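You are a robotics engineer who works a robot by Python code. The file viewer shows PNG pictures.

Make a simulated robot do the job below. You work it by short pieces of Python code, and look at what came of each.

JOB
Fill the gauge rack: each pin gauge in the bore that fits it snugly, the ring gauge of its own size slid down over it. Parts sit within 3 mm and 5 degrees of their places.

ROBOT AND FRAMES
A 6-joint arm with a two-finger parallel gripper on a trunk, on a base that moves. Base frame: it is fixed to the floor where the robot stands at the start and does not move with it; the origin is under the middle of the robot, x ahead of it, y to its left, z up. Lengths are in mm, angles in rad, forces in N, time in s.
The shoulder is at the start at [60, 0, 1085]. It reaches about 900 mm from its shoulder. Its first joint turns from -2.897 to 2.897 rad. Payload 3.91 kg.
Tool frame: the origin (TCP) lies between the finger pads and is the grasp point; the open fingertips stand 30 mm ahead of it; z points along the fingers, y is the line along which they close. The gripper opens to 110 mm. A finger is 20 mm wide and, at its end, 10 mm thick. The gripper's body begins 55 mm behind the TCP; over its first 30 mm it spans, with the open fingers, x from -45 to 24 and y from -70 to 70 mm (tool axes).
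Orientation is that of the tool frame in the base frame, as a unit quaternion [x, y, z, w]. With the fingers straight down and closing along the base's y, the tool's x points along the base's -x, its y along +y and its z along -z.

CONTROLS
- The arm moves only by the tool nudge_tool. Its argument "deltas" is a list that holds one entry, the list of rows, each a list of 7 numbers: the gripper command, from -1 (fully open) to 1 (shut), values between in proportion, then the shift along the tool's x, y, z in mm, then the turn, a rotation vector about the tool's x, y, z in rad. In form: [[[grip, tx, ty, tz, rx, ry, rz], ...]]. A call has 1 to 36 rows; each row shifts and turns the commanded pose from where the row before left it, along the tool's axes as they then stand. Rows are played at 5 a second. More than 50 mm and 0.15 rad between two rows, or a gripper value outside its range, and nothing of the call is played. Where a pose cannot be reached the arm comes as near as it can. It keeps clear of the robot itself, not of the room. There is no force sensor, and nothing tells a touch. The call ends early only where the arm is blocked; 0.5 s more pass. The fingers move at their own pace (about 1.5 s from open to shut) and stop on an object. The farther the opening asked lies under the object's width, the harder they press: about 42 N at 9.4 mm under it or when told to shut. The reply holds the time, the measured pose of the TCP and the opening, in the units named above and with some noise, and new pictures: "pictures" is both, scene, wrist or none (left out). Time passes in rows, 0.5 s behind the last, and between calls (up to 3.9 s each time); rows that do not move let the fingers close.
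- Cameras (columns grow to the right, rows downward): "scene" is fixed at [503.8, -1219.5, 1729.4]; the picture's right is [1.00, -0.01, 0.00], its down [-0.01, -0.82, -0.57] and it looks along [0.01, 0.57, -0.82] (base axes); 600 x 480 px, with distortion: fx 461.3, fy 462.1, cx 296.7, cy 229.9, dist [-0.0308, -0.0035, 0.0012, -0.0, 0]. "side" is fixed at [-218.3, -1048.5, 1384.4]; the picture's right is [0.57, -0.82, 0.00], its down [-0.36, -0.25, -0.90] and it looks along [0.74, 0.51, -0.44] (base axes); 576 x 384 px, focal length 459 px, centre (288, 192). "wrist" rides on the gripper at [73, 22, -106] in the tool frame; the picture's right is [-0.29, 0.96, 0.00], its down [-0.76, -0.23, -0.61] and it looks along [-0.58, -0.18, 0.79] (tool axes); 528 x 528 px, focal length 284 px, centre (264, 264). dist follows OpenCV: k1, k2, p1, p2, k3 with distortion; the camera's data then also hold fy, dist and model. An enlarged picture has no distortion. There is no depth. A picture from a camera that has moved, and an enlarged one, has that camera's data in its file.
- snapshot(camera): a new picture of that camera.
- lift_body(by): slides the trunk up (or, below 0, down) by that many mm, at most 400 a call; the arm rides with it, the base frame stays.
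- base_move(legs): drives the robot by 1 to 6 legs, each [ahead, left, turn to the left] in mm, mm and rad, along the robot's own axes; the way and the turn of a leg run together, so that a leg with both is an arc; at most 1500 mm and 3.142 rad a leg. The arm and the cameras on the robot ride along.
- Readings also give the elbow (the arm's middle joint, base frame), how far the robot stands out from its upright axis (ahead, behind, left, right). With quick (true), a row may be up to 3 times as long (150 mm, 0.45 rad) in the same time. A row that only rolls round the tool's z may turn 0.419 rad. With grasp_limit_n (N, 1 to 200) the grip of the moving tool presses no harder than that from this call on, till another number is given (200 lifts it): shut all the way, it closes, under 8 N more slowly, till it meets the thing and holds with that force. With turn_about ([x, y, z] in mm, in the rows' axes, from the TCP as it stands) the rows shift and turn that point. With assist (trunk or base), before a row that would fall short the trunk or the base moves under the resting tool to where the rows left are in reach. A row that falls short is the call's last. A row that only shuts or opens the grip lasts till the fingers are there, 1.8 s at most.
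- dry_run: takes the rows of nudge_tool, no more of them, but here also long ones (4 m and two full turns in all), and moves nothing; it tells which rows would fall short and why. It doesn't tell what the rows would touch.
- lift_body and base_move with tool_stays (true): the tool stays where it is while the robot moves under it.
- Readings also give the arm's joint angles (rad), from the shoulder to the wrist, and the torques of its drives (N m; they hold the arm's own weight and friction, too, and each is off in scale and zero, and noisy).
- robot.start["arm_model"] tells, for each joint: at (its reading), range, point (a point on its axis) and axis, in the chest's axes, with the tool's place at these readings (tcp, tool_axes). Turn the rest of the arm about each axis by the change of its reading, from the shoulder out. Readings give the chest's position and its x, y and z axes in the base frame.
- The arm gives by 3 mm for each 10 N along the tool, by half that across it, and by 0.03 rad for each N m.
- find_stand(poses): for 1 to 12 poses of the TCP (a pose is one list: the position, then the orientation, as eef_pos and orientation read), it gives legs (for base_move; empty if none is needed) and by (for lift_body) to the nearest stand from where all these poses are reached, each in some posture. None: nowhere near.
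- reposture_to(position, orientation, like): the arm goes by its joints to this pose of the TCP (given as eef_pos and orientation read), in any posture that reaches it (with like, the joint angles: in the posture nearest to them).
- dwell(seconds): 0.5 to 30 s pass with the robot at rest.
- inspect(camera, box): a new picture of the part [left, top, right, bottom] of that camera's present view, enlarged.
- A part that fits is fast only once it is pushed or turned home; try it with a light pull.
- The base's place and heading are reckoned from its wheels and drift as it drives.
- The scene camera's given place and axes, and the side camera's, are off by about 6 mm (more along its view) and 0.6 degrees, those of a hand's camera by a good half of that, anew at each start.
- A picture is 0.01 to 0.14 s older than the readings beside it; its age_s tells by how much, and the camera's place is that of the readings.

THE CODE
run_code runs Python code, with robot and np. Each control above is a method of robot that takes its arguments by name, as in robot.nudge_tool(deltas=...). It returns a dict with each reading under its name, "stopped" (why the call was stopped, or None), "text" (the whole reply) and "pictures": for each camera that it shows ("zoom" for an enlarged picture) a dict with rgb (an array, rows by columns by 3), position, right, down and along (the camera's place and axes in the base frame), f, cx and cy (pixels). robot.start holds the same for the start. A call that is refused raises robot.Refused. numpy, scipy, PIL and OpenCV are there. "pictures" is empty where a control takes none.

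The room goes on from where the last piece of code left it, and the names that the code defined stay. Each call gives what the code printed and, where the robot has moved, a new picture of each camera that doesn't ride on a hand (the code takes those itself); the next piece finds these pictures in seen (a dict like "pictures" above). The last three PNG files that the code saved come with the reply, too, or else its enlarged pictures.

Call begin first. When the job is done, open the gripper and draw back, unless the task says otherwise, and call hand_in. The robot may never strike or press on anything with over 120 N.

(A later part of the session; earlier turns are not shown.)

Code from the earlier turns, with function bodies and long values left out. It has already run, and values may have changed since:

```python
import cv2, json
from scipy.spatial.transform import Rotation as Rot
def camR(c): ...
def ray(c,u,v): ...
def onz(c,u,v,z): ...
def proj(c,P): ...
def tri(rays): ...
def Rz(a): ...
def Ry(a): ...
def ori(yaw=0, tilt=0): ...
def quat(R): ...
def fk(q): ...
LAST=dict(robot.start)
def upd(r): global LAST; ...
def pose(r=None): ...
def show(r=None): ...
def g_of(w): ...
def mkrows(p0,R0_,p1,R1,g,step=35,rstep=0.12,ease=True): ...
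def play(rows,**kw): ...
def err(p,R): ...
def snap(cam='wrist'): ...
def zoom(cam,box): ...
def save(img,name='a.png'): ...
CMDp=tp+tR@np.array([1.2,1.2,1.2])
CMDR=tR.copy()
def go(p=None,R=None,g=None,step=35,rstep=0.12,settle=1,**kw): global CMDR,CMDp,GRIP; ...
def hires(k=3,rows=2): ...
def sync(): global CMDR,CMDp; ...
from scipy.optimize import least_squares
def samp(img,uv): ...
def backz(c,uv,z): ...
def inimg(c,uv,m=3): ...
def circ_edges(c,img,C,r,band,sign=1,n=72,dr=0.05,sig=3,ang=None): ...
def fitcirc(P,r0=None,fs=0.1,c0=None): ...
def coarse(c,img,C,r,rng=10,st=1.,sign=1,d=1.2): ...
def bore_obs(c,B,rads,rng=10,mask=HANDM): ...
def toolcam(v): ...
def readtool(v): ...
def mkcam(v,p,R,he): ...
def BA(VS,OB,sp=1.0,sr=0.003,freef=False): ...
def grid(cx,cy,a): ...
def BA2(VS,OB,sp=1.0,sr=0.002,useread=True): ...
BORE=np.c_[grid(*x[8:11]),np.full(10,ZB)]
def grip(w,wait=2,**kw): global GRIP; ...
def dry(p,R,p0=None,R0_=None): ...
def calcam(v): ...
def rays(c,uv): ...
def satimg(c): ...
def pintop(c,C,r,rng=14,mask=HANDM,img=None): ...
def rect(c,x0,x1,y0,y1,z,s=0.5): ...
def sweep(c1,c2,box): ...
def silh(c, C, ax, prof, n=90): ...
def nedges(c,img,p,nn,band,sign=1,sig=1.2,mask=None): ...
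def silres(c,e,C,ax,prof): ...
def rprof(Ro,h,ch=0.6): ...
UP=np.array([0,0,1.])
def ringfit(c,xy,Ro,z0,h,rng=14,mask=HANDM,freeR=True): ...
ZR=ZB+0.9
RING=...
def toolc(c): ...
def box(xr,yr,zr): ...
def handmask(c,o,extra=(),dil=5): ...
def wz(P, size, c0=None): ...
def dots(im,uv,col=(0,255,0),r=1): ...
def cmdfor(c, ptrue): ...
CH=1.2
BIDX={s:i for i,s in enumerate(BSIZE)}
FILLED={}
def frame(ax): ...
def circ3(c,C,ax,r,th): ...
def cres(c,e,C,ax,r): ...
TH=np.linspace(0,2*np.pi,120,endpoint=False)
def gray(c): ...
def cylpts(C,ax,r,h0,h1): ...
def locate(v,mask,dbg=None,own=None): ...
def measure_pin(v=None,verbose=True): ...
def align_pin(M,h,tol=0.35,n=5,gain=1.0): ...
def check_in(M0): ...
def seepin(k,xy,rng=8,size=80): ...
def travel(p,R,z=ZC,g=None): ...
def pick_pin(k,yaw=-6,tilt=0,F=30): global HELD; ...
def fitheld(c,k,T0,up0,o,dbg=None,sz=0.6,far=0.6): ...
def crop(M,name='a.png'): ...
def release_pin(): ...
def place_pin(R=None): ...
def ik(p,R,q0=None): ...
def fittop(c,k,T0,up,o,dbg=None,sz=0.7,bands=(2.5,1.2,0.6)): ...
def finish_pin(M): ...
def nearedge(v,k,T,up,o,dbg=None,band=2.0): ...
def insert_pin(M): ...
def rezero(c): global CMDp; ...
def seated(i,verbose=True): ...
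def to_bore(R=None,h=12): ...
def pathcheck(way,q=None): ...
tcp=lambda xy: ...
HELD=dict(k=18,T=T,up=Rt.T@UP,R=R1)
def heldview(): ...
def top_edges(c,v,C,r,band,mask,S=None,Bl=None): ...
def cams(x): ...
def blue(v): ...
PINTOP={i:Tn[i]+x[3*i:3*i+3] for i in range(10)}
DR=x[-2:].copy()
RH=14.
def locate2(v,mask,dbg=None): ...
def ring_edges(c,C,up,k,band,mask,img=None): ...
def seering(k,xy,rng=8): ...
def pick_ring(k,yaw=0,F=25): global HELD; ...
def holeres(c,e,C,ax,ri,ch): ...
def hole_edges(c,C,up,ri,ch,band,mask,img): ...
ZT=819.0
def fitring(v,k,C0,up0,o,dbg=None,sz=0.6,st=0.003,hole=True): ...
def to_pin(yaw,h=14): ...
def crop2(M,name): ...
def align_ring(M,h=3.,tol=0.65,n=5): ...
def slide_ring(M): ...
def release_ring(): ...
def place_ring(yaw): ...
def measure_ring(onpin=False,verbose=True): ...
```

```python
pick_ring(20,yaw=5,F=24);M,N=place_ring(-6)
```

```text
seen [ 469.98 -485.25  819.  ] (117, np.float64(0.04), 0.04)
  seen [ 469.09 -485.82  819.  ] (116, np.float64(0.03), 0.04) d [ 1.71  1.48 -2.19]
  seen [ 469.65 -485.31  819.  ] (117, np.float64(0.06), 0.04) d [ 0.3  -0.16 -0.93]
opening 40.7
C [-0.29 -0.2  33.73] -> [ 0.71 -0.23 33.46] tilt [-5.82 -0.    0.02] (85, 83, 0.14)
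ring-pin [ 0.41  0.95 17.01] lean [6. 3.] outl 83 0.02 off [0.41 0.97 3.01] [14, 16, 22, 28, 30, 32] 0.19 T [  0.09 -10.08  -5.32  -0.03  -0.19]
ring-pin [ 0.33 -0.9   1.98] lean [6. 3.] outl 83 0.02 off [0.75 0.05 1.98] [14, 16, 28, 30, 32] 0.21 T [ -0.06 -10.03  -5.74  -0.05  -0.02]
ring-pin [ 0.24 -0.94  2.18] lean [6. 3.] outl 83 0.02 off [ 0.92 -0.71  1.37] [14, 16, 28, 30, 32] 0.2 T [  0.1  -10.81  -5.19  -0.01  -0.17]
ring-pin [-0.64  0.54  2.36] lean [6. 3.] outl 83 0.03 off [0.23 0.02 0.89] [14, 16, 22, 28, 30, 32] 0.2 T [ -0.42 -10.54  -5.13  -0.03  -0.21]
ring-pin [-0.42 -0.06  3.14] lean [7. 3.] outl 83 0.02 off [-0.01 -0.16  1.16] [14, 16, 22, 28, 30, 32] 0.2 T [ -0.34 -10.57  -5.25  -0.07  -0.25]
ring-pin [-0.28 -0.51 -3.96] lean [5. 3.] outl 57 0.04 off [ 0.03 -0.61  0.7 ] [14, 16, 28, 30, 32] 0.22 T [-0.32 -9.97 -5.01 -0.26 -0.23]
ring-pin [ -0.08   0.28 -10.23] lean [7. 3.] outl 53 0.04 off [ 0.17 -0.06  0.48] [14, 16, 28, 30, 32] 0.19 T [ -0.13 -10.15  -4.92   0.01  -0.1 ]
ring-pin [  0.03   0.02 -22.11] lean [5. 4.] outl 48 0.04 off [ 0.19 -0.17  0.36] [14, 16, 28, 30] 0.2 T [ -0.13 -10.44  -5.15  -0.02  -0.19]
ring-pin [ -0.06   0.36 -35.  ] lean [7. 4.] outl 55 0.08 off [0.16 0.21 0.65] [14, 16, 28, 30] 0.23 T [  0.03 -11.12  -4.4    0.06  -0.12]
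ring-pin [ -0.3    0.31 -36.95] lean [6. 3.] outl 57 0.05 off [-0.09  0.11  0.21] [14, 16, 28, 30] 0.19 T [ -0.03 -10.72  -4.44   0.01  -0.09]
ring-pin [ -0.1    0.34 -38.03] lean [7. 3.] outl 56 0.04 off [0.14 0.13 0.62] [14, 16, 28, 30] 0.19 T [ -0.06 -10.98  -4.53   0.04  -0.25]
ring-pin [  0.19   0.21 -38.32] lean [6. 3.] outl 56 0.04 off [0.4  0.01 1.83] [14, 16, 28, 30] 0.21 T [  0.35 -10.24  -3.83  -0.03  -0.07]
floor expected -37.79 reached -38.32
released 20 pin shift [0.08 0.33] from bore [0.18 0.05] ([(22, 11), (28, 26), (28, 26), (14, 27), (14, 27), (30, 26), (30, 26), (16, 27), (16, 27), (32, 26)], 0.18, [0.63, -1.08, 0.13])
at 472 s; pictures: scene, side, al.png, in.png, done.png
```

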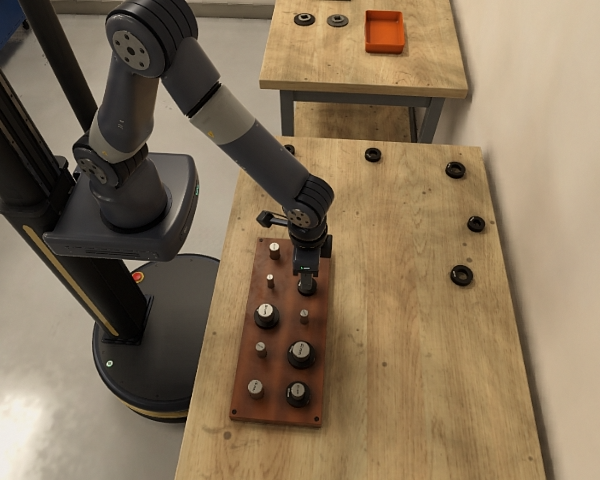

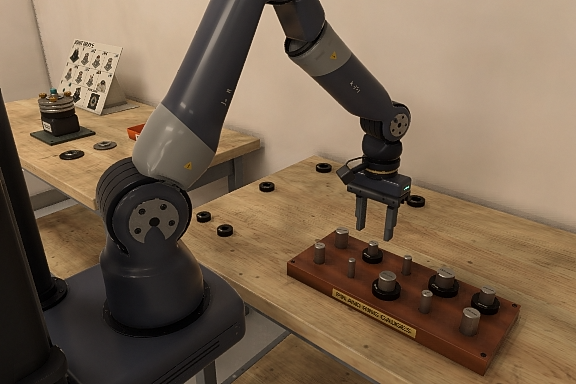

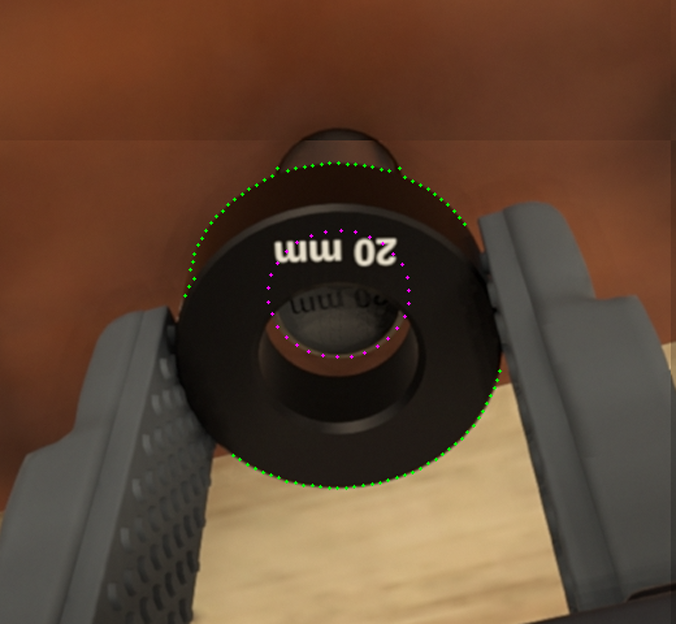

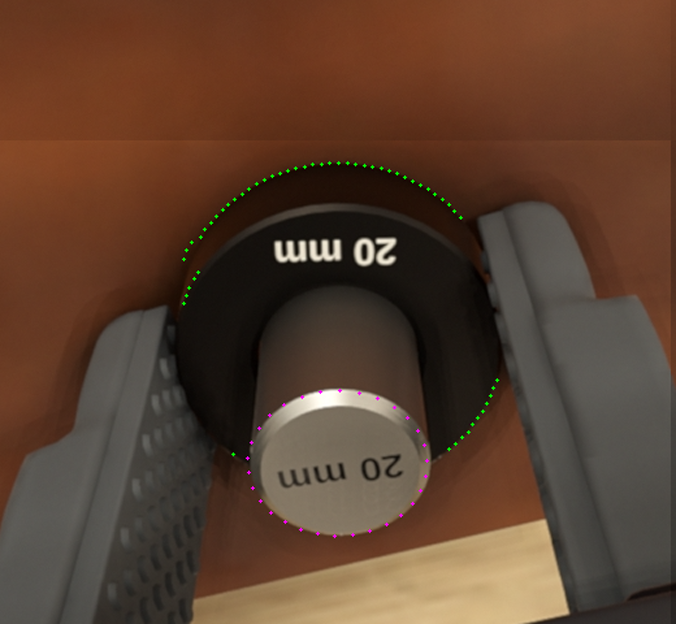

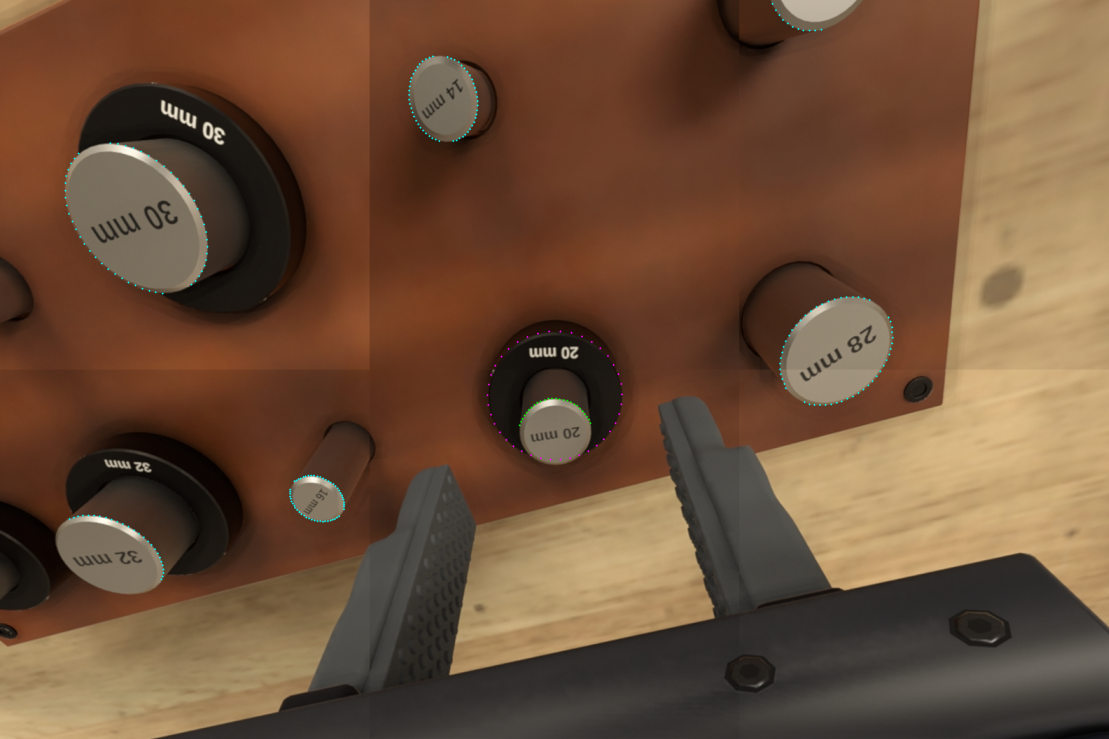

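```python
pick_ring(16,yaw=10,F=22);M,N=place_ring(-6)
```

```text
seen [ 468.04 -399.93  819.  ] (119, np.float64(-0.08), 0.03)
  seen [ 468.05 -399.68  819.  ] (120, np.float64(-0.1), 0.05) d [-1.25 -0.2   0.45]
opening 37.3
C [ 1.42 -0.2  32.34] -> [ 1.24 -0.2  32.43] tilt [-2.74  0.    0.02] (85, 76, 0.11)
ring-pin [ 0.54 -1.27 13.33] lean [10.  1.] outl 83 0.02 off [ 0.63 -1.2  -0.67] [18, 20, 24, 30, 32] 0.28 T [ -0.02 -11.17  -5.72  -0.02  -0.2 ]
ring-pin [ 0.19 -0.12  2.63] lean [10.  1.] outl 83 0.02 off [ 0.8  -1.34 -1.04] [18, 20, 24, 30, 32] 0.29 T [  0.08 -10.91  -5.47  -0.01  -0.2 ]
ring-pin [ 0.08 -0.01 -2.89] lean [9. 1.] outl 60 0.03 off [ 0.67 -1.22 -0.43] [18, 20, 24, 30, 32] 0.28 T [ -0.45 -10.85  -5.62  -0.11  -0.06]
ring-pin [ -0.02   0.13 -10.06] lean [11.  1.] outl 58 0.03 off [ 0.67 -1.08 -0.49] [18, 20, 24, 30, 32] 0.25 T [ -0.26 -11.09  -5.55  -0.03  -0.03]
ring-pin [  0.03   0.02 -21.56] lean [8. 2.] outl 51 0.03 off [ 0.62 -1.09 -0.05] [18, 20, 30, 32] 0.26 T [ -0.31 -11.11  -5.19  -0.13  -0.22]
ring-pin [ -0.18   0.22 -36.36] lean [9. 2.] outl 57 0.04 off [ 0.44 -0.87 -1.07] [20, 30, 32] 0.27 T [ -0.65 -11.34  -4.56  -0.06   0.03]
ring-pin [ -0.36  -0.04 -37.51] lean [7. 2.] outl 58 0.03 off [ 0.21 -1.15 -0.72] [20, 30, 32] 0.3 T [  0.23 -11.05  -4.73  -0.01  -0.06]
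ring-pin [ -0.35   0.08 -38.2 ] lean [7. 2.] outl 57 0.03 off [ 0.21 -1.01  0.09] [20, 30, 32] 0.32 T [  0.48 -10.32  -4.42  -0.17   0.17]
ring-pin [ -0.4   -0.01 -38.24] lean [6. 1.] outl 58 0.03 off [ 0.11 -1.13  1.56] [20, 30, 32] 0.27 T [ 0.05 -9.26 -3.33 -0.29 -0.07]
floor expected -37.84 reached -38.24
released 16 pin shift [-0.55  0.02] from bore [-0.44  0.21] ([(20, 26), (20, 26), (30, 26), (30, 23), (18, 26), (18, 26), (32, 23), (32, 25), (24, 26)], 0.28, [0.04, 0.39, 0.81])
at 500 s; pictures: scene, side, al.png, in.png, done.png
```

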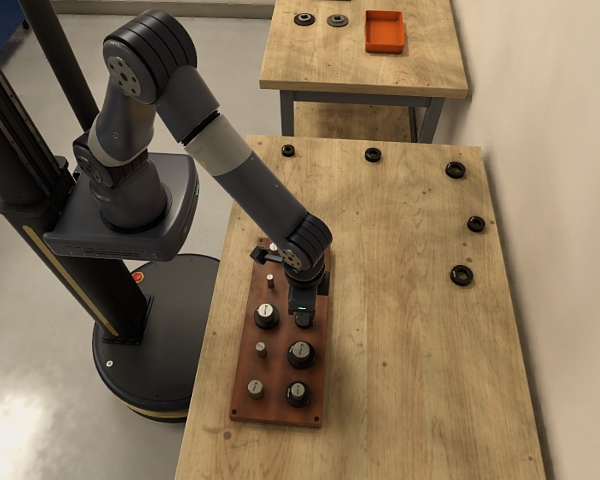

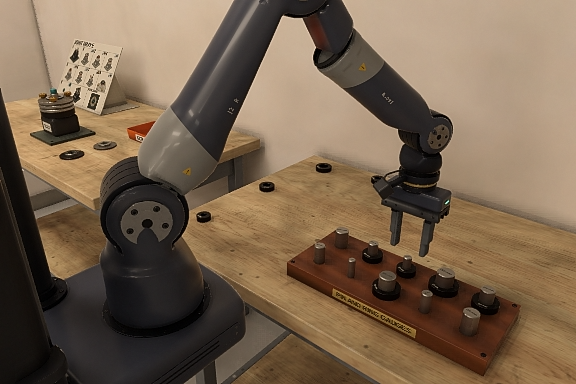

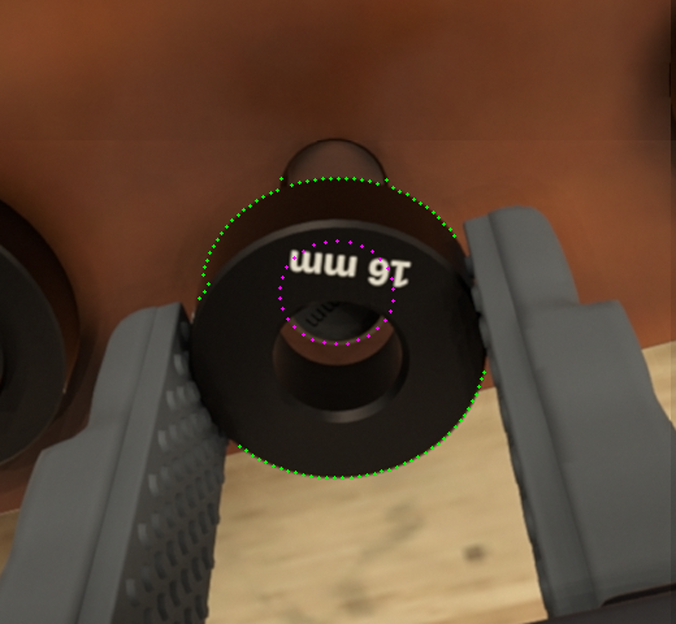

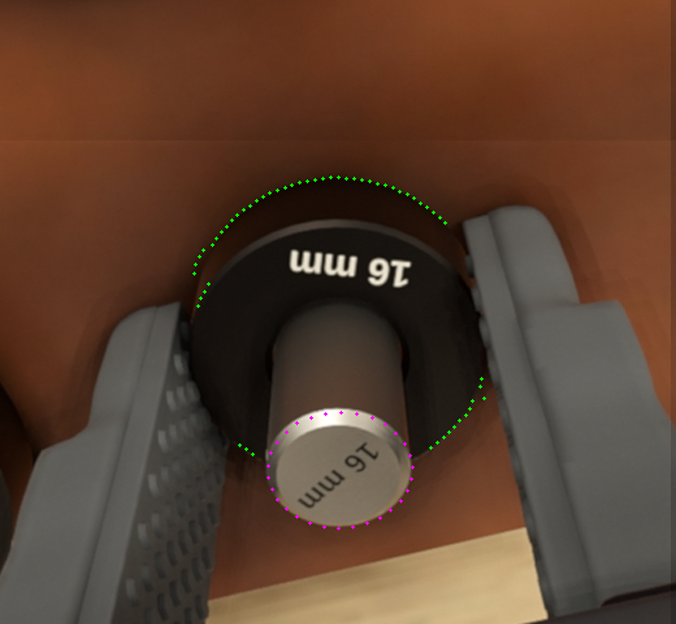

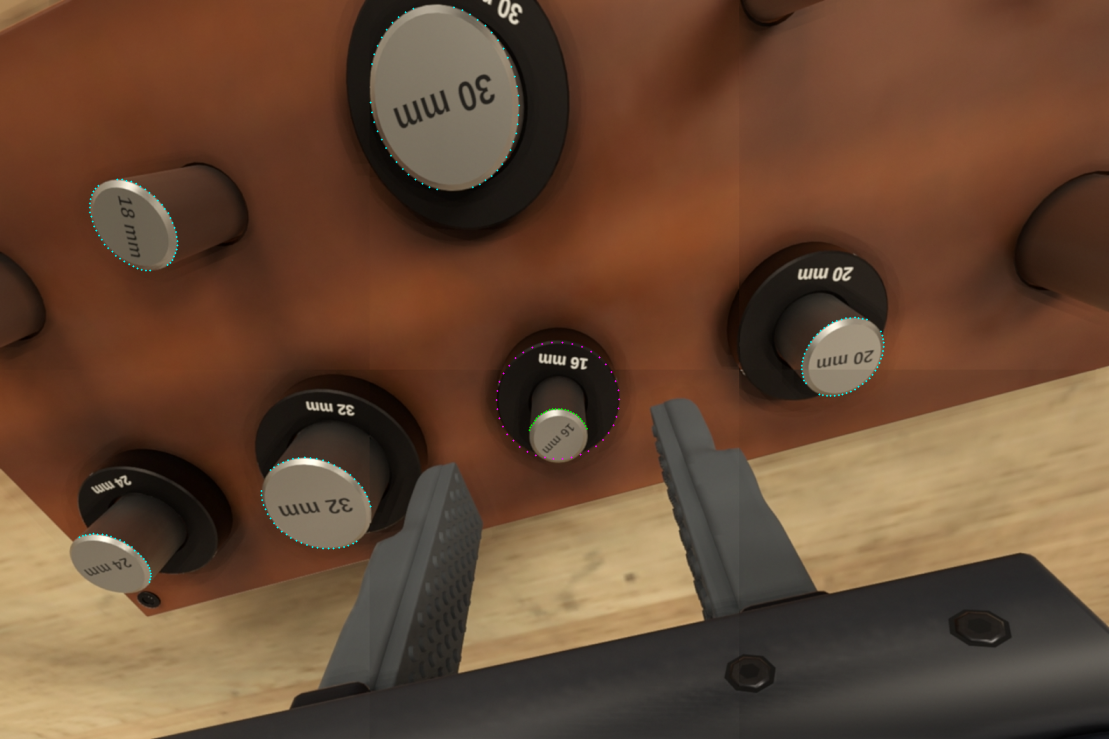

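```python
def to_pin(yaw,h=14):
    R=ori(yaw,0);i=BIDX[HELD['k']]
    travel(PINTOP[i]+[0,0,CH+h]-R@HELD['C'],R,z=955)
    M=measure_ring();u=M['c']['tool'][1]@HELD['up']
    if np.hypot(*u[:2])>0.008:
        R2=Rot.from_rotvec(np.cross(u,UP)*0.7).as_matrix()@CMDR
        go(CMDp+(CMDR-R2)@HELD['C'],R2);M=measure_ring()
    return M
pick_ring(14,yaw=10,F=22);M,N=place_ring(-6)
```

```text
seen [ 487.16 -312.37  819.  ] (117, np.float64(-0.05), 0.04)
  seen [ 486.58 -311.82  819.  ] (120, np.float64(-0.17), 0.05) d [1.11 0.24 1.54]
  seen [ 487.17 -311.8   819.  ] (120, np.float64(-0.21), 0.06) d [-0.61  0.57  1.  ]
opening 35.3
C [ 0.6 -0.2 31.8] -> [-0.18 -0.16 32.95] tilt [-5.22 -0.    0.03] (83, 70, 0.26)
ring-pin [ 1.49 -1.58 13.5 ] lean [9. 4.] outl 81 0.09 off [ 1.49 -1.51 -0.5 ] [18, 20, 22, 28, 30, 32] 0.32 T [-0.58 -8.47 -4.36  0.   -0.26]
ring-pin [ 1.49 -1.28 13.83] lean [ 1. -2.] outl 82 0.09 off [ 1.44 -1.3  -0.17] [18, 20, 22, 28, 30, 32] 0.4 T [-0.26 -7.53 -4.87 -0.13 -0.28]
ring-pin [0.13 0.59 2.43] lean [ 2. -1.] outl 82 0.09 off [ 1.59 -0.69 -0.74] [18, 22, 28, 30] 0.31 T [-0.33 -8.32 -4.44 -0.1  -0.19]
ring-pin [-0.07  0.7  -3.29] lean [ 2. -1.] outl 54 0.09 off [ 1.39 -0.57 -0.53] [18, 22, 30] 0.28 T [-0.07 -8.17 -4.23  0.01 -0.21]
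ring-pin [  0.4    0.64 -10.31] lean [ 2. -0.] outl 55 0.08 off [ 1.83 -0.27 -0.84] [18, 22, 30] 0.32 T [-0.36 -8.48 -4.51  0.   -0.23]
ring-pin [ -0.07   0.29 -21.51] lean [ 3. -2.] outl 52 0.08 off [ 1.61 -0.35 -0.35] [22, 30] 0.3 T [-0.09 -8.6  -4.31 -0.01 -0.06]
ring-pin [  0.33   0.17 -35.33] lean [ 1. -1.] outl 54 0.09 off [ 1.92 -0.3  -0.31] [22, 30] 0.31 T [ 0.08 -8.75 -3.68  0.07 -0.25]
ring-pin [  0.29   0.08 -36.71] lean [ 3. -2.] outl 54 0.09 off [ 1.92 -0.43 -0.19] [22, 30] 0.33 T [ 0.09 -8.73 -3.59  0.05 -0.24]
ring-pin [  0.65   0.04 -37.93] lean [ 3. -1.] outl 56 0.09 off [ 2.28 -0.44  0.09] [22, 30] 0.32 T [-0.33 -8.45 -3.96 -0.09 -0.41]
ring-pin [  0.65   0.03 -37.96] lean [ 4. -0.] outl 56 0.09 off [ 2.33 -0.41  1.56] [22, 30] 0.3 T [-0.44 -7.79 -3.75  0.   -0.45]
floor expected -37.87 reached -37.96
released 14 pin shift [ 1.07 -0.04] from bore [ 0.88 -0.36] ([(22, 26), (22, 26), (28, 15), (20, 26), (30, 26), (30, 26), (18, 26), (32, 18)], 0.42, [0.13, -0.7, -0.98])
at 528 s; pictures: scene, side, al.png, in.png, done.png
```

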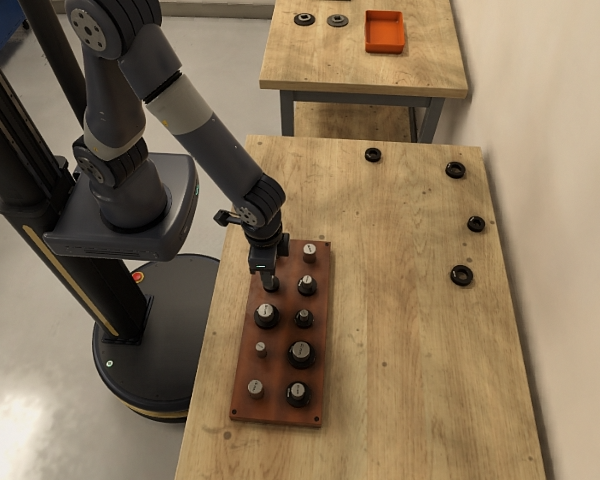

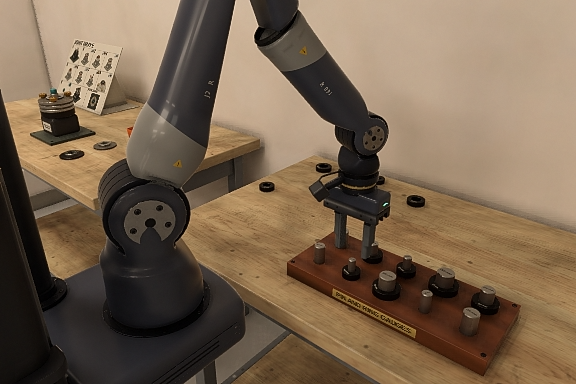

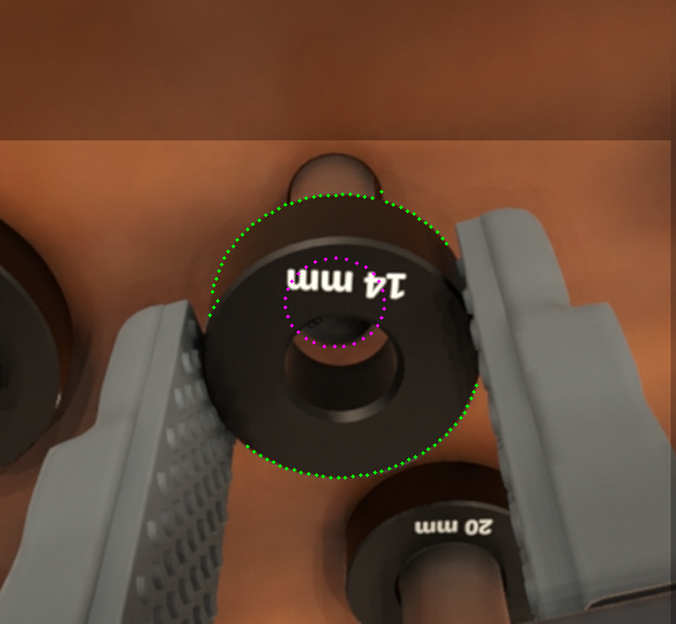

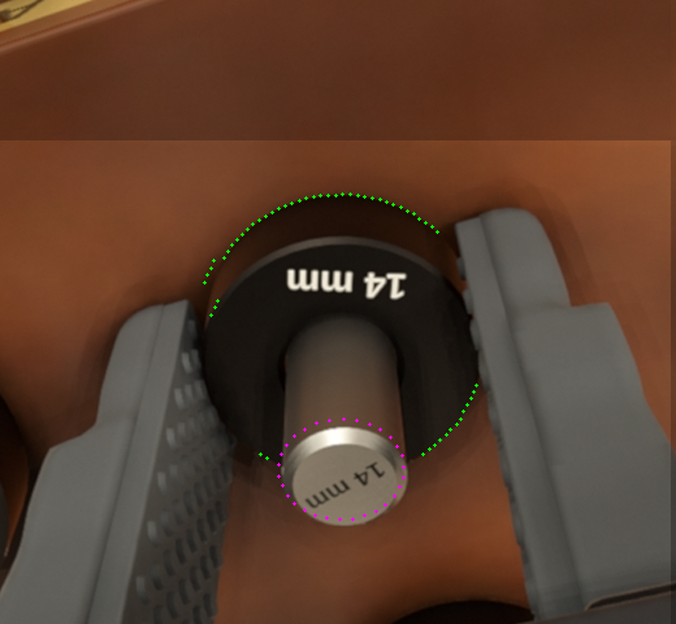

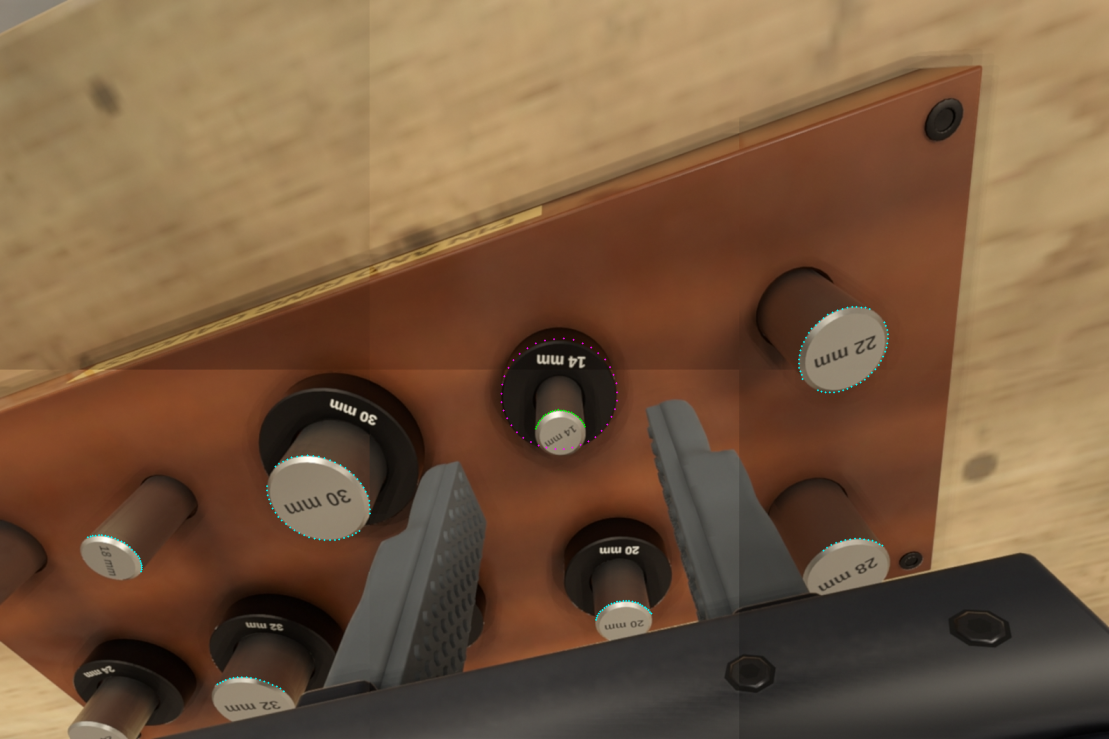

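```python
pick_ring(22,yaw=15,F=25);M,N=place_ring(15)
```

```text
seen [ 719.32 -335.    819.  ] (116, np.float64(0.02), 0.03)
  seen [ 717.94 -334.58  819.  ] (118, np.float64(-0.05), 0.04) d [-0.9   0.9  -0.25]
  seen [ 717.73 -334.73  819.  ] (117, np.float64(0.02), 0.03) d [-0.92 -0.14 -0.39]
opening 43.0
C [ 0.95 -0.2  33.19] -> [ 0.95 -0.19 33.07] tilt [-4.64  0.    0.01] (87, 86, 0.17)
ring-pin [-0.66 -0.97 12.21] lean [ 5. -4.] outl 85 0.04 off [-0.67 -1.1  -1.79] [14, 16, 20, 28, 30] 0.33 T [-0.43 -7.62 -4.55 -0.12 -0.08]
ring-pin [ 0.82 -0.48  3.68] lean [ 3. -5.] outl 84 0.04 off [ 0.1  -1.62 -1.11] [14, 16, 20, 28, 30] 0.35 T [-0.23 -7.29 -4.58 -0.03 -0.19]
ring-pin [0.49 0.68 2.71] lean [ 3. -4.] outl 84 0.04 off [ 0.41 -0.81 -1.53] [14, 16, 20, 28, 30] 0.39 T [-0.34 -7.42 -4.15 -0.1  -0.2 ]
ring-pin [-0.03 -0.08  3.13] lean [ 4. -4.] outl 83 0.04 off [ 0.33 -1.04 -1.34] [14, 16, 20, 28, 30] 0.3 T [ 0.1  -7.91 -4.1   0.01 -0.07]
ring-pin [-0.48  0.37 -1.94] lean [ 3. -3.] outl 56 0.04 off [-0.15 -0.54  0.22] [14, 20] 0.28 T [-0.27 -7.68 -3.63 -0.07 -0.03]
ring-pin [ -0.12  -0.28 -11.61] lean [ 3. -3.] outl 46 0.04 off [-0.03 -1.03 -1.39] [14, 20] 0.25 T [-0.2  -7.72 -4.1  -0.08 -0.09]
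ring-pin [ -0.14   0.13 -20.81] lean [ 3. -4.] outl 45 0.04 off [-0.11 -0.78 -0.2 ] [14, 20] 0.29 T [-0.22 -8.24 -3.52 -0.02  0.03]
ring-pin [ -0.14  -0.42 -35.73] lean [ 4. -5.] outl 49 0.06 off [-0.14 -1.3  -0.57] [14] 0.26 T [ 0.15 -8.59 -3.7  -0.37 -0.53]
ring-pin [ -0.03  -0.83 -37.09] lean [ 3. -3.] outl 53 0.08 off [-0.07 -1.63 -0.43] [14] 0.2 T [-0.1  -8.07 -3.42 -0.12 -0.1 ]
ring-pin [ -0.41  -0.1  -37.56] lean [ 4. -2.] outl 55 0.04 off [-0.44 -0.89  0.6 ] [14] 0.18 T [ 0.47 -8.11 -4.33 -0.18 -0.42]
floor expected -37.86 reached -37.56
released 22 pin shift [-0.21 -0.31] from bore [ 0.05 -0.31] ([(28, 26), (14, 26), (14, 26), (20, 8), (30, 18), (16, 26)], 0.37, [0.09, -1.06, 0.28])
at 558 s; pictures: scene, side, al.png, in.png, done.png
```

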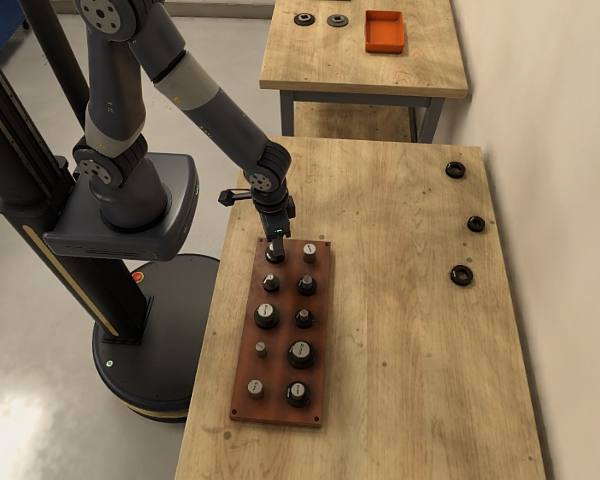

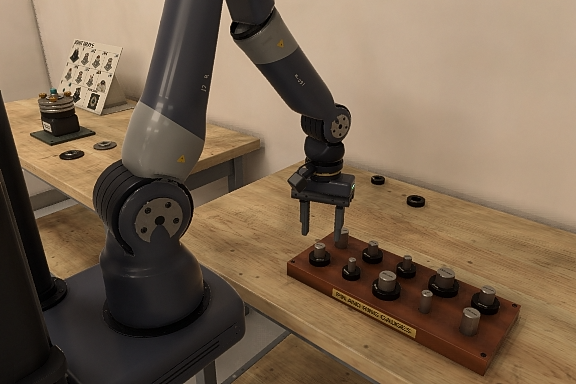

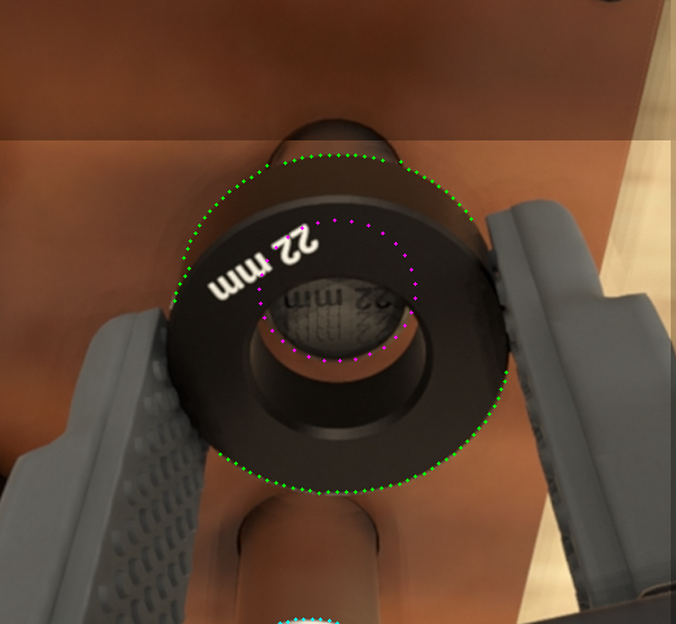

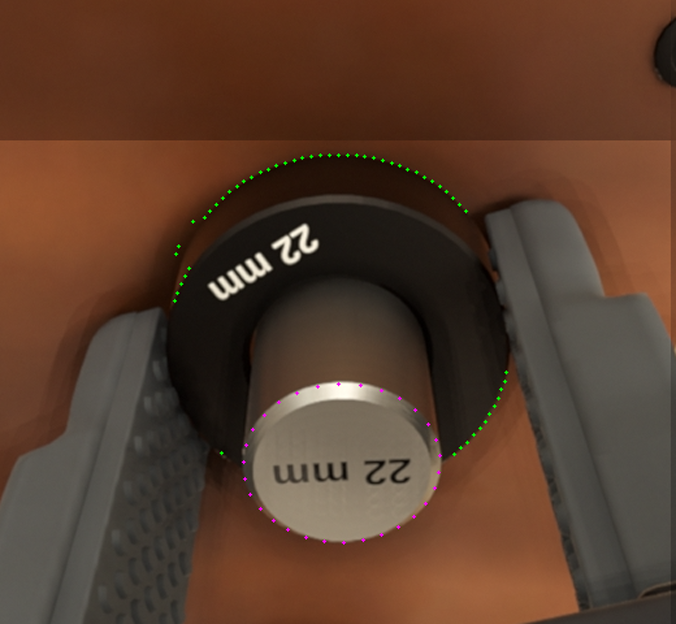

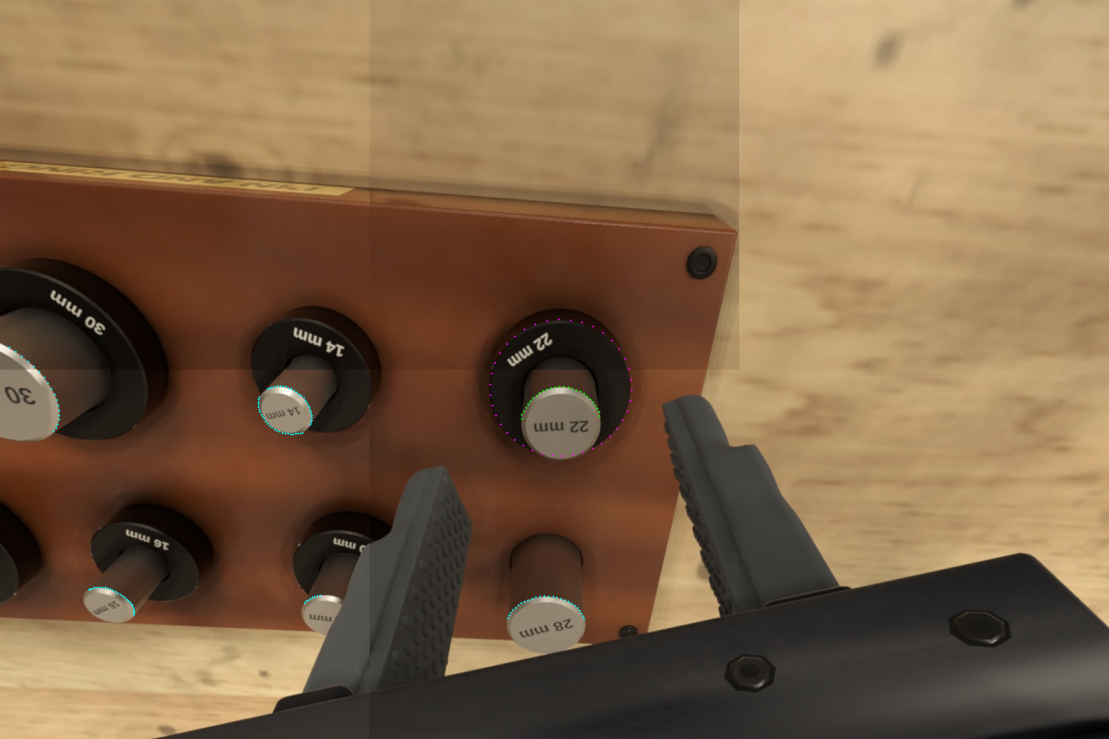

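```python
def ring_tcp(xy,R,back=1.5,zc=2.6):
    fwd=R[:,2].copy();fwd[2]=0;fwd/=np.linalg.norm(fwd)
    return np.r_[xy[:2],ZT+zc]-back*fwd-R@[10,0,30.]
STAGE=(745,-600)
for k,yaw,t in [(26,-12,27),(18,-1,37),(28,12,37)]:
    R1=ori(yaw,t);R2=ori(38,t);g1=ring_tcp(RING[k],R1);g2=ring_tcp(STAGE,R2);print(k,g1,g2)
    pathcheck([(CMDp,CMDR),(np.r_[CMDp[:2],965],CMDR),([720,-560,965],ori(yaw,10)),(np.r_[g1[:2],950],R1),(g1,R1),(g1+[0,0,45],R1),(g2+[0,0,45],R2),(g2,R2),(np.r_[g2[:2],955],R2),([*STAGE,955],ori(0,0))])
```

```text
26 [ 868.73 -713.71  852.87] [ 740.11 -603.82  852.87]
  J4 min 1.94  J5 0.00..0.00  J6 0.70..0.78  J7 -0.59..-0.59  err 0.0
  J4 min 1.16  J5 -0.05..0.01  J6 0.78..0.94  J7 -0.59..0.24  err 0.0
  J4 min 0.57  J5 -0.05..0.00  J6 0.86..0.94  J7 -0.00..0.24  err 0.0
  J4 min 0.57  J5 0.00..0.00  J6 0.73..0.87  J7 -0.00..-0.00  err 0.0
  J4 min 0.57  J5 0.00..0.00  J6 0.73..0.79  J7 -0.00..-0.00  err 0.0
  J4 min 0.59  J5 0.00..0.58  J6 0.64..0.79  J7 -1.27..-0.00  err 0.0
  J4 min 1.22  J5 0.58..0.64  J6 0.62..0.68  J7 -1.34..-1.27  err 0.0
  J4 min 1.22  J5 0.51..0.64  J6 0.62..0.78  J7 -1.34..-1.18  err 0.0
  J4 min 0.86  J5 0.00..0.51  J6 0.78..1.25  J7 -1.18..-0.07  err 0.0
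18 [ 930.43 -571.8   851.58] [ 735.88 -607.12  851.58]
  J4 min 1.94  J5 0.00..0.00  J6 0.70..0.78  J7 -0.59..-0.59  err 0.0
  J4 min 1.17  J5 -0.00..0.02  J6 0.78..0.93  J7 -0.59..0.02  err 0.0
  J4 min 0.45  J5 -0.00..0.00  J6 0.73..0.93  J7 0.00..0.02  err 0.0
  J4 min 0.42  J5 0.00..0.00  J6 0.60..0.73  J7 0.00..0.00  err 0.0
  J4 min 0.42  J5 0.00..0.00  J6 0.60..0.65  J7 0.00..0.00  err 0.0
  J4 min 0.46  J5 0.00..0.95  J6 0.47..0.65  J7 -1.65..0.00  err 0.0
  J4 min 1.31  J5 0.95..1.05  J6 0.58..0.62  J7 -1.77..-1.65  err 0.0
  J4 min 1.31  J5 0.84..1.05  J6 0.58..0.69  J7 -1.77..-1.50  err 0.0
  J4 min 0.86  J5 0.00..0.84  J6 0.69..1.25  J7 -1.50..-0.07  err 0.0
28 [ 915.68 -394.41  851.58] [ 735.88 -607.12  851.58]
  J4 min 1.94  J5 0.00..0.00  J6 0.70..0.78  J7 -0.59..-0.59  err 0.0
  J4 min 1.16  J5 0.00..0.05  J6 0.78..0.94  J7 -0.59..-0.25  err 0.0
  J4 min 0.43  J5 0.00..0.06  J6 0.74..0.94  J7 -0.25..-0.00  err 0.0
  J4 min 0.40  J5 0.00..0.00  J6 0.61..0.74  J7 -0.00..-0.00  err 0.0
  J4 min 0.40  J5 0.00..0.00  J6 0.61..0.66  J7 -0.00..-0.00  err 0.0
  J4 min 0.43  J5 0.00..0.95  J6 0.45..0.66  J7 -1.65..-0.00  err 0.0
  J4 min 1.31  J5 0.95..1.05  J6 0.58..0.62  J7 -1.77..-1.65  err 0.0
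  J4 min 1.31  J5 0.84..1.05  J6 0.58..0.69  J7 -1.77..-1.50  err 0.0
  J4 min 0.86  J5 0.00..0.84  J6 0.69..1.25  J7 -1.50..-0.07  err 0.0
at 558 s; pictures: none, as the robot has not moved
```

```python
def reach_ring(k,yaw,t):
    R=ori(yaw,t);w=k+22+18
    if abs(LAST['opening']-w)>3: grip(w,wait=1)
    travel([720,-560,965],ori(yaw,10),z=965)
    g=ring_tcp(RING[k],R);go(np.r_[g[:2],940],R,step=30,rstep=.09)
    x,q,c,im0=seering(k,RING[k],rng=12);print('seen',x,q)
    go(ring_tcp(x,R)+[0,0,30],step=18);x,q,c,im1=seering(k,x,rng=5);print('seen',x,q,c['tool'][0]-CMDp)
    go(cmdfor(c,ring_tcp(x,R)+[0,0,1]),step=10)
    for it in range(3):
        x,q,c,im2=seering(k,x,rng=3);d=ring_tcp(x,R)-c['tool'][0];print('  seen',x,q,'d',d)
        if abs(d@R[:,1])<1.0 and np.hypot(*d[:2])<1.5 and abs(d[2])<1.0: break
        if it<2: go(CMDp+d*[.8,.8,.7])
    save(np.hstack([im0,im1,im2]),'pick.png');show();return x,c
x,c=reach_ring(26,-12,27)
```

```text
seen [ 875.83 -714.25  819.  ] (118, np.float64(-0.07), 0.04)
seen [ 876.56 -715.72  819.  ] (119, np.float64(-0.01), 0.05) [-0.35 -0.14  1.09]
  seen [ 875.26 -714.7   819.  ] (119, np.float64(-0.11), 0.06) d [-1.64  0.66 -0.88]
  seen [ 875.42 -715.05  819.  ] (118, np.float64(0.05), 0.07) d [ 1.21 -0.62 -0.63]
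t 568.4 pos [867.6, -713.3, 853.7] q [0.1, 0.967, -0.023, 0.231] open 66.0 J [0.105, 1.365, 0.0, 0.583, 0.002, 0.724, -0.002] T [-0.32, -16.69, -0.17, -7.63, -0.13, -0.9, 0.17] chest [79.4, -552.8, 1085.1] base [82.4, -553.0, -0.104]
at 568 s; pictures: scene, side, pick.png
```

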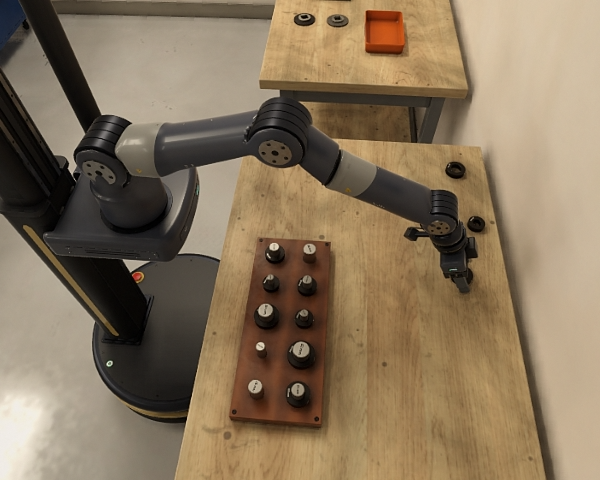

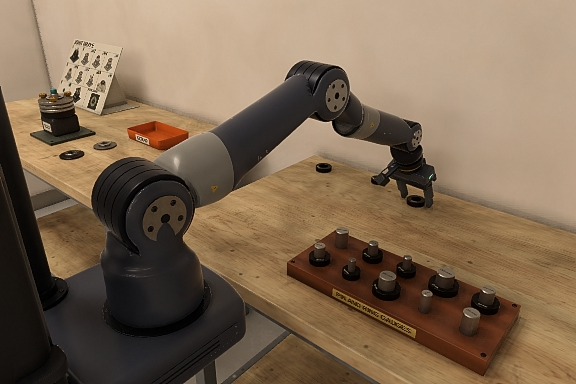

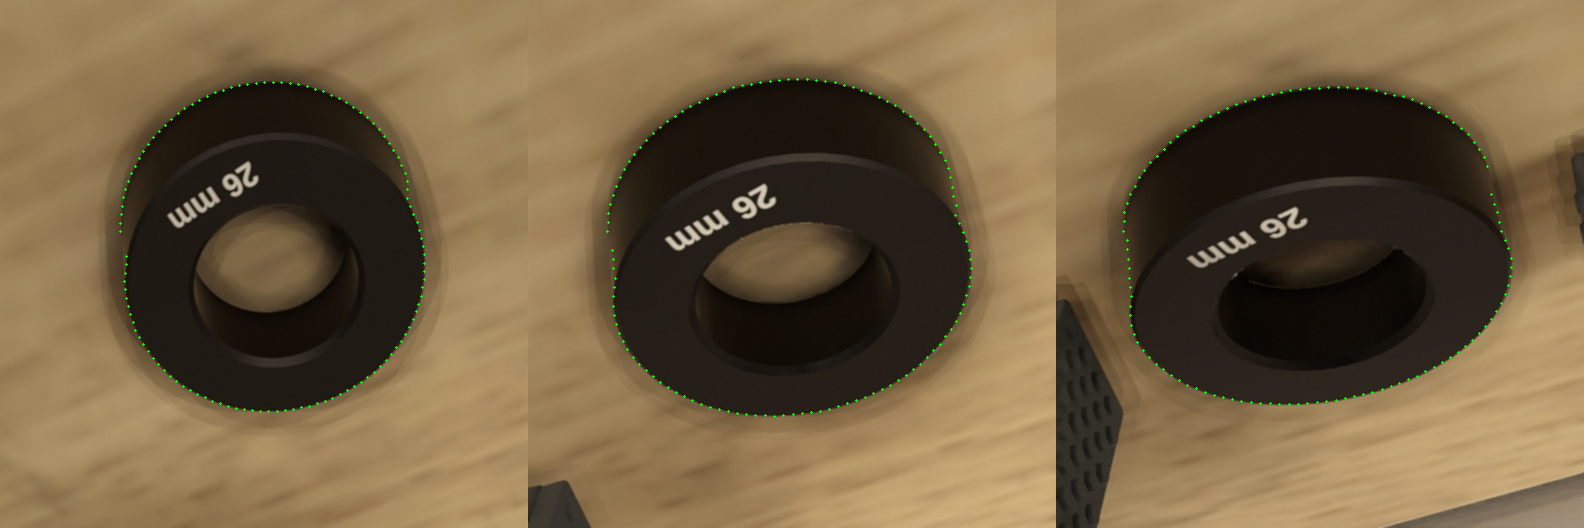

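```python
def ringview():
    k=HELD['k'];v=wz(pose()[0]+pose()[1]@(HELD['C']+7*HELD['up']),k+22+30);im=v['rgb'].copy()
    C,u,info=fitring(v,k,HELD['C'],HELD['up'],LAST['opening'],im,st=0.02,hole=False)
    print('  in hand dC',C-HELD['C'],'dtilt',((u-HELD['up'])*1000).round(),info)
    return v,C,u,info,im
def stage_ring(k,x,c,t,F=30):
    global HELD
    p,Rt=c['tool'];o=grip(None,wait=3,grasp_limit_n=F);print('opening',o);assert k+22-3.5<o<k+23
    C=Rt.T@(x-p);C[1]=-.2;HELD=dict(k=k,C=C,up=Rt.T@UP)
    go(CMDp+[0,0,6],step=4);v,C2,u,info,im0=ringview()
    assert np.linalg.norm(u-HELD['up'])<0.06 and info[2]<1, save(im0,'fail.png')
    HELD['C']=C2
    go(CMDp+[0,0,30],step=15,settle=0)
    R2=ori(38,t);dest=np.r_[STAGE,ZT]-R2@C2
    go(dest+[0,0,36],R2,step=25,rstep=0.08);go(dest+[0,0,6],step=12)
    v,C3,u,info,im1=ringview();p,Rt=v['tool'];b=p+Rt@C3;off0=(p-CMDp)[2];print('bottom',b,'lean',(Rt@u)[:2]*1000)
    go(CMDp+[0,0,-(b[2]-ZT-1.5)],step=3);T0=LAST['joint torques'][1]
    for i in range(5):
        go(CMDp+[0,0,-1.2],step=3);v=wz(b,80);p,Rt=v['tool'];b=p+Rt@C3;print('  ',b,p-CMDp,LAST['joint torques'])
        if LAST['joint torques'][1]-T0>1.5 or (p-CMDp)[2]-off0>2.2: break
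    go(CMDp+[0,0,1.2]);grip(k+22+18,wait=2);go(CMDp+[0,0,35],step=14)
    x,q,c,im2=seering(k,b,rng=6);print('staged',x,q);RING[k]=tuple(x[:2]);save(np.hstack([im0,im1,im2]),'stage.png')
stage_ring(26,x,c,27)
```

```text
opening 46.9
  in hand dC [ 0.85 -0.05 -0.45] dtilt [-2.  0.  1.] (90, 0, 0.28)
  in hand dC [ 0.03  0.   -0.01] dtilt [-3.  0.  1.] (90, 0, 0.24)
bottom [ 743.49 -600.19  824.51] lean [-0.2  -0.46]
   [ 744.69 -600.15  820.45] [-0.38 -0.23  0.65] [-0.66, -14.54, 0.02, -5.89, 0.41, -0.41, 0.14]
   [ 744.69 -599.19  819.43] [-0.37  0.67  0.82] [-0.21, -14.36, -0.1, -5.88, 0.49, -0.42, 0.1]
   [ 744.69 -599.15  819.37] [-0.37  0.72  1.97] [-0.16, -14.22, 0.0, -6.13, 0.42, -0.35, 0.1]
staged [ 743.89 -599.91  819.  ] (118, np.float64(0.08), 0.05)
at 582 s; pictures: scene, side, stage.png
```

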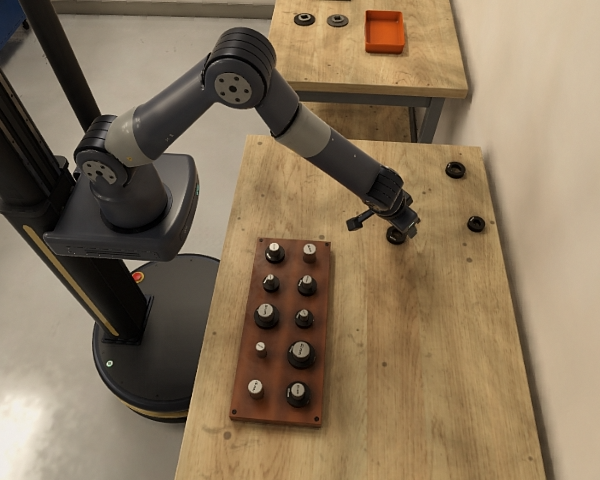

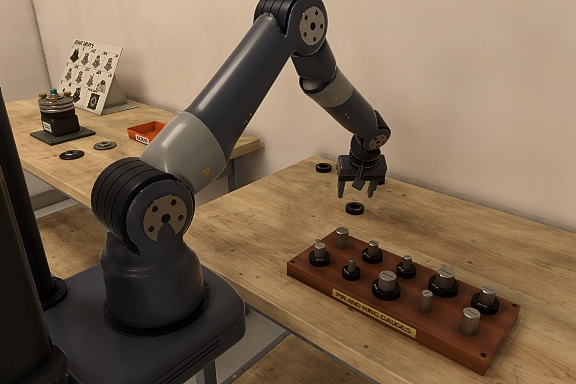

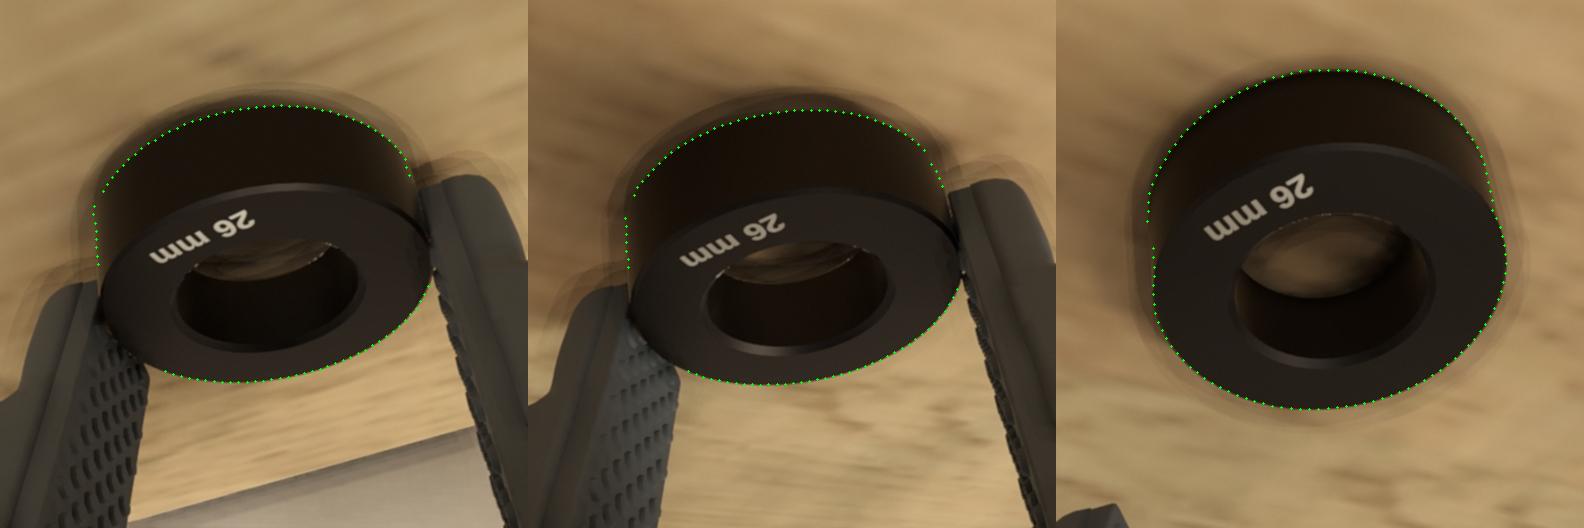

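```python
pick_ring(26,yaw=0,F=26);M,N=place_ring(-70)
```

```text
seen [ 742.98 -600.73  819.  ] (118, np.float64(-0.02), 0.04)
  seen [ 743.84 -600.71  819.  ] (119, np.float64(-0.06), 0.04) d [-1.53 -0.38 -0.72]
  seen [ 743.51 -600.11  819.  ] (119, np.float64(-0.07), 0.04) d [0.   0.49 0.48]
opening 46.8
C [ 0.11 -0.2  32.32] -> [-0.16 -0.15 32.92] tilt [-2.08  0.    0.01] (87, 89, 0.15)
ring-pin [ 0.35 -1.79 11.74] lean [-2. -9.] outl 86 0.08 off [ 0.31 -1.89 -2.26] [18, 24, 32] 0.19 T [ -0.04 -12.21  -6.08   0.05  -0.25]
ring-pin [ 0.45 -1.04 12.91] lean [-1. -1.] outl 86 0.08 off [ 0.38 -1.08 -1.09] [18, 24, 32] 0.17 T [  0.29 -12.2   -6.17   0.03  -0.27]
ring-pin [-0.56  0.53  4.11] lean [-0. -2.] outl 85 0.08 off [-0.14 -0.58  0.02] [18, 24, 32] 0.13 T [ -0.02 -12.44  -5.96  -0.02  -0.2 ]
ring-pin [-0.1   0.84  2.94] lean [-1. -3.] outl 86 0.08 off [-0.15  0.12 -0.26] [18, 24, 32] 0.14 T [ -0.4  -12.07  -6.06  -0.07  -0.21]
ring-pin [0.4  0.32 2.89] lean [-2. -1.] outl 86 0.08 off [ 0.23  0.33 -0.36] [18, 24, 32] 0.15 T [ -0.21 -12.06  -6.09  -0.01  -0.21]
ring-pin [ 0.41  0.45 -4.29] lean [-1. -1.] outl 56 0.04 off [ 0.27  0.46 -1.16] [18, 24, 32] 0.21 T [ -0.46 -12.03  -5.92   0.03  -0.1 ]
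ring-pin [ 0.37  0.19 -9.21] lean [-1. -1.] outl 56 0.08 off [ 0.46  0.43 -0.36] [18, 24, 32] 0.19 T [ -0.59 -12.02  -5.58   0.    -0.23]
ring-pin [  0.26  -0.02 -22.08] lean [-0.  0.] outl 54 0.04 off [ 0.55  0.36 -0.45] [18, 24, 32] 0.25 T [ -0.64 -12.25  -5.64   0.03  -0.28]
ring-pin [  0.57   0.19 -35.  ] lean [-1.  0.] outl 46 0.08 off [0.96 0.56 0.12] [18, 24, 32] 0.28 T [ -0.95 -12.87  -5.79   0.22  -0.42]
ring-pin [  0.39   0.32 -37.06] lean [-4.  0.] outl 49 0.08 off [ 0.7   0.69 -0.44] [18, 24, 32] 0.3 T [ -0.31 -12.21  -5.29   0.04   0.04]
ring-pin [  0.11   0.02 -38.31] lean [-3. -1.] outl 53 0.05 off [ 0.45  0.33 -0.18] [18, 24, 32] 0.26 T [  0.05 -11.6   -5.32  -0.29  -0.03]
ring-pin [  0.09   0.01 -38.3 ] lean [-3. -0.] outl 51 0.04 off [0.43 0.36 1.33] [18, 24, 32] 0.27 T [ -0.02 -10.89  -3.51  -0.29   0.27]
floor expected -38.07 reached -38.3
released 26 pin shift [0.23 0.3 ] from bore [0.29 0.08] ([(18, 26), (18, 26), (32, 26), (32, 26), (24, 14), (24, 14)], 0.21, [0.49, -0.24, 0.09])
at 609 s; pictures: scene, side, al.png, in.png, done.png
```

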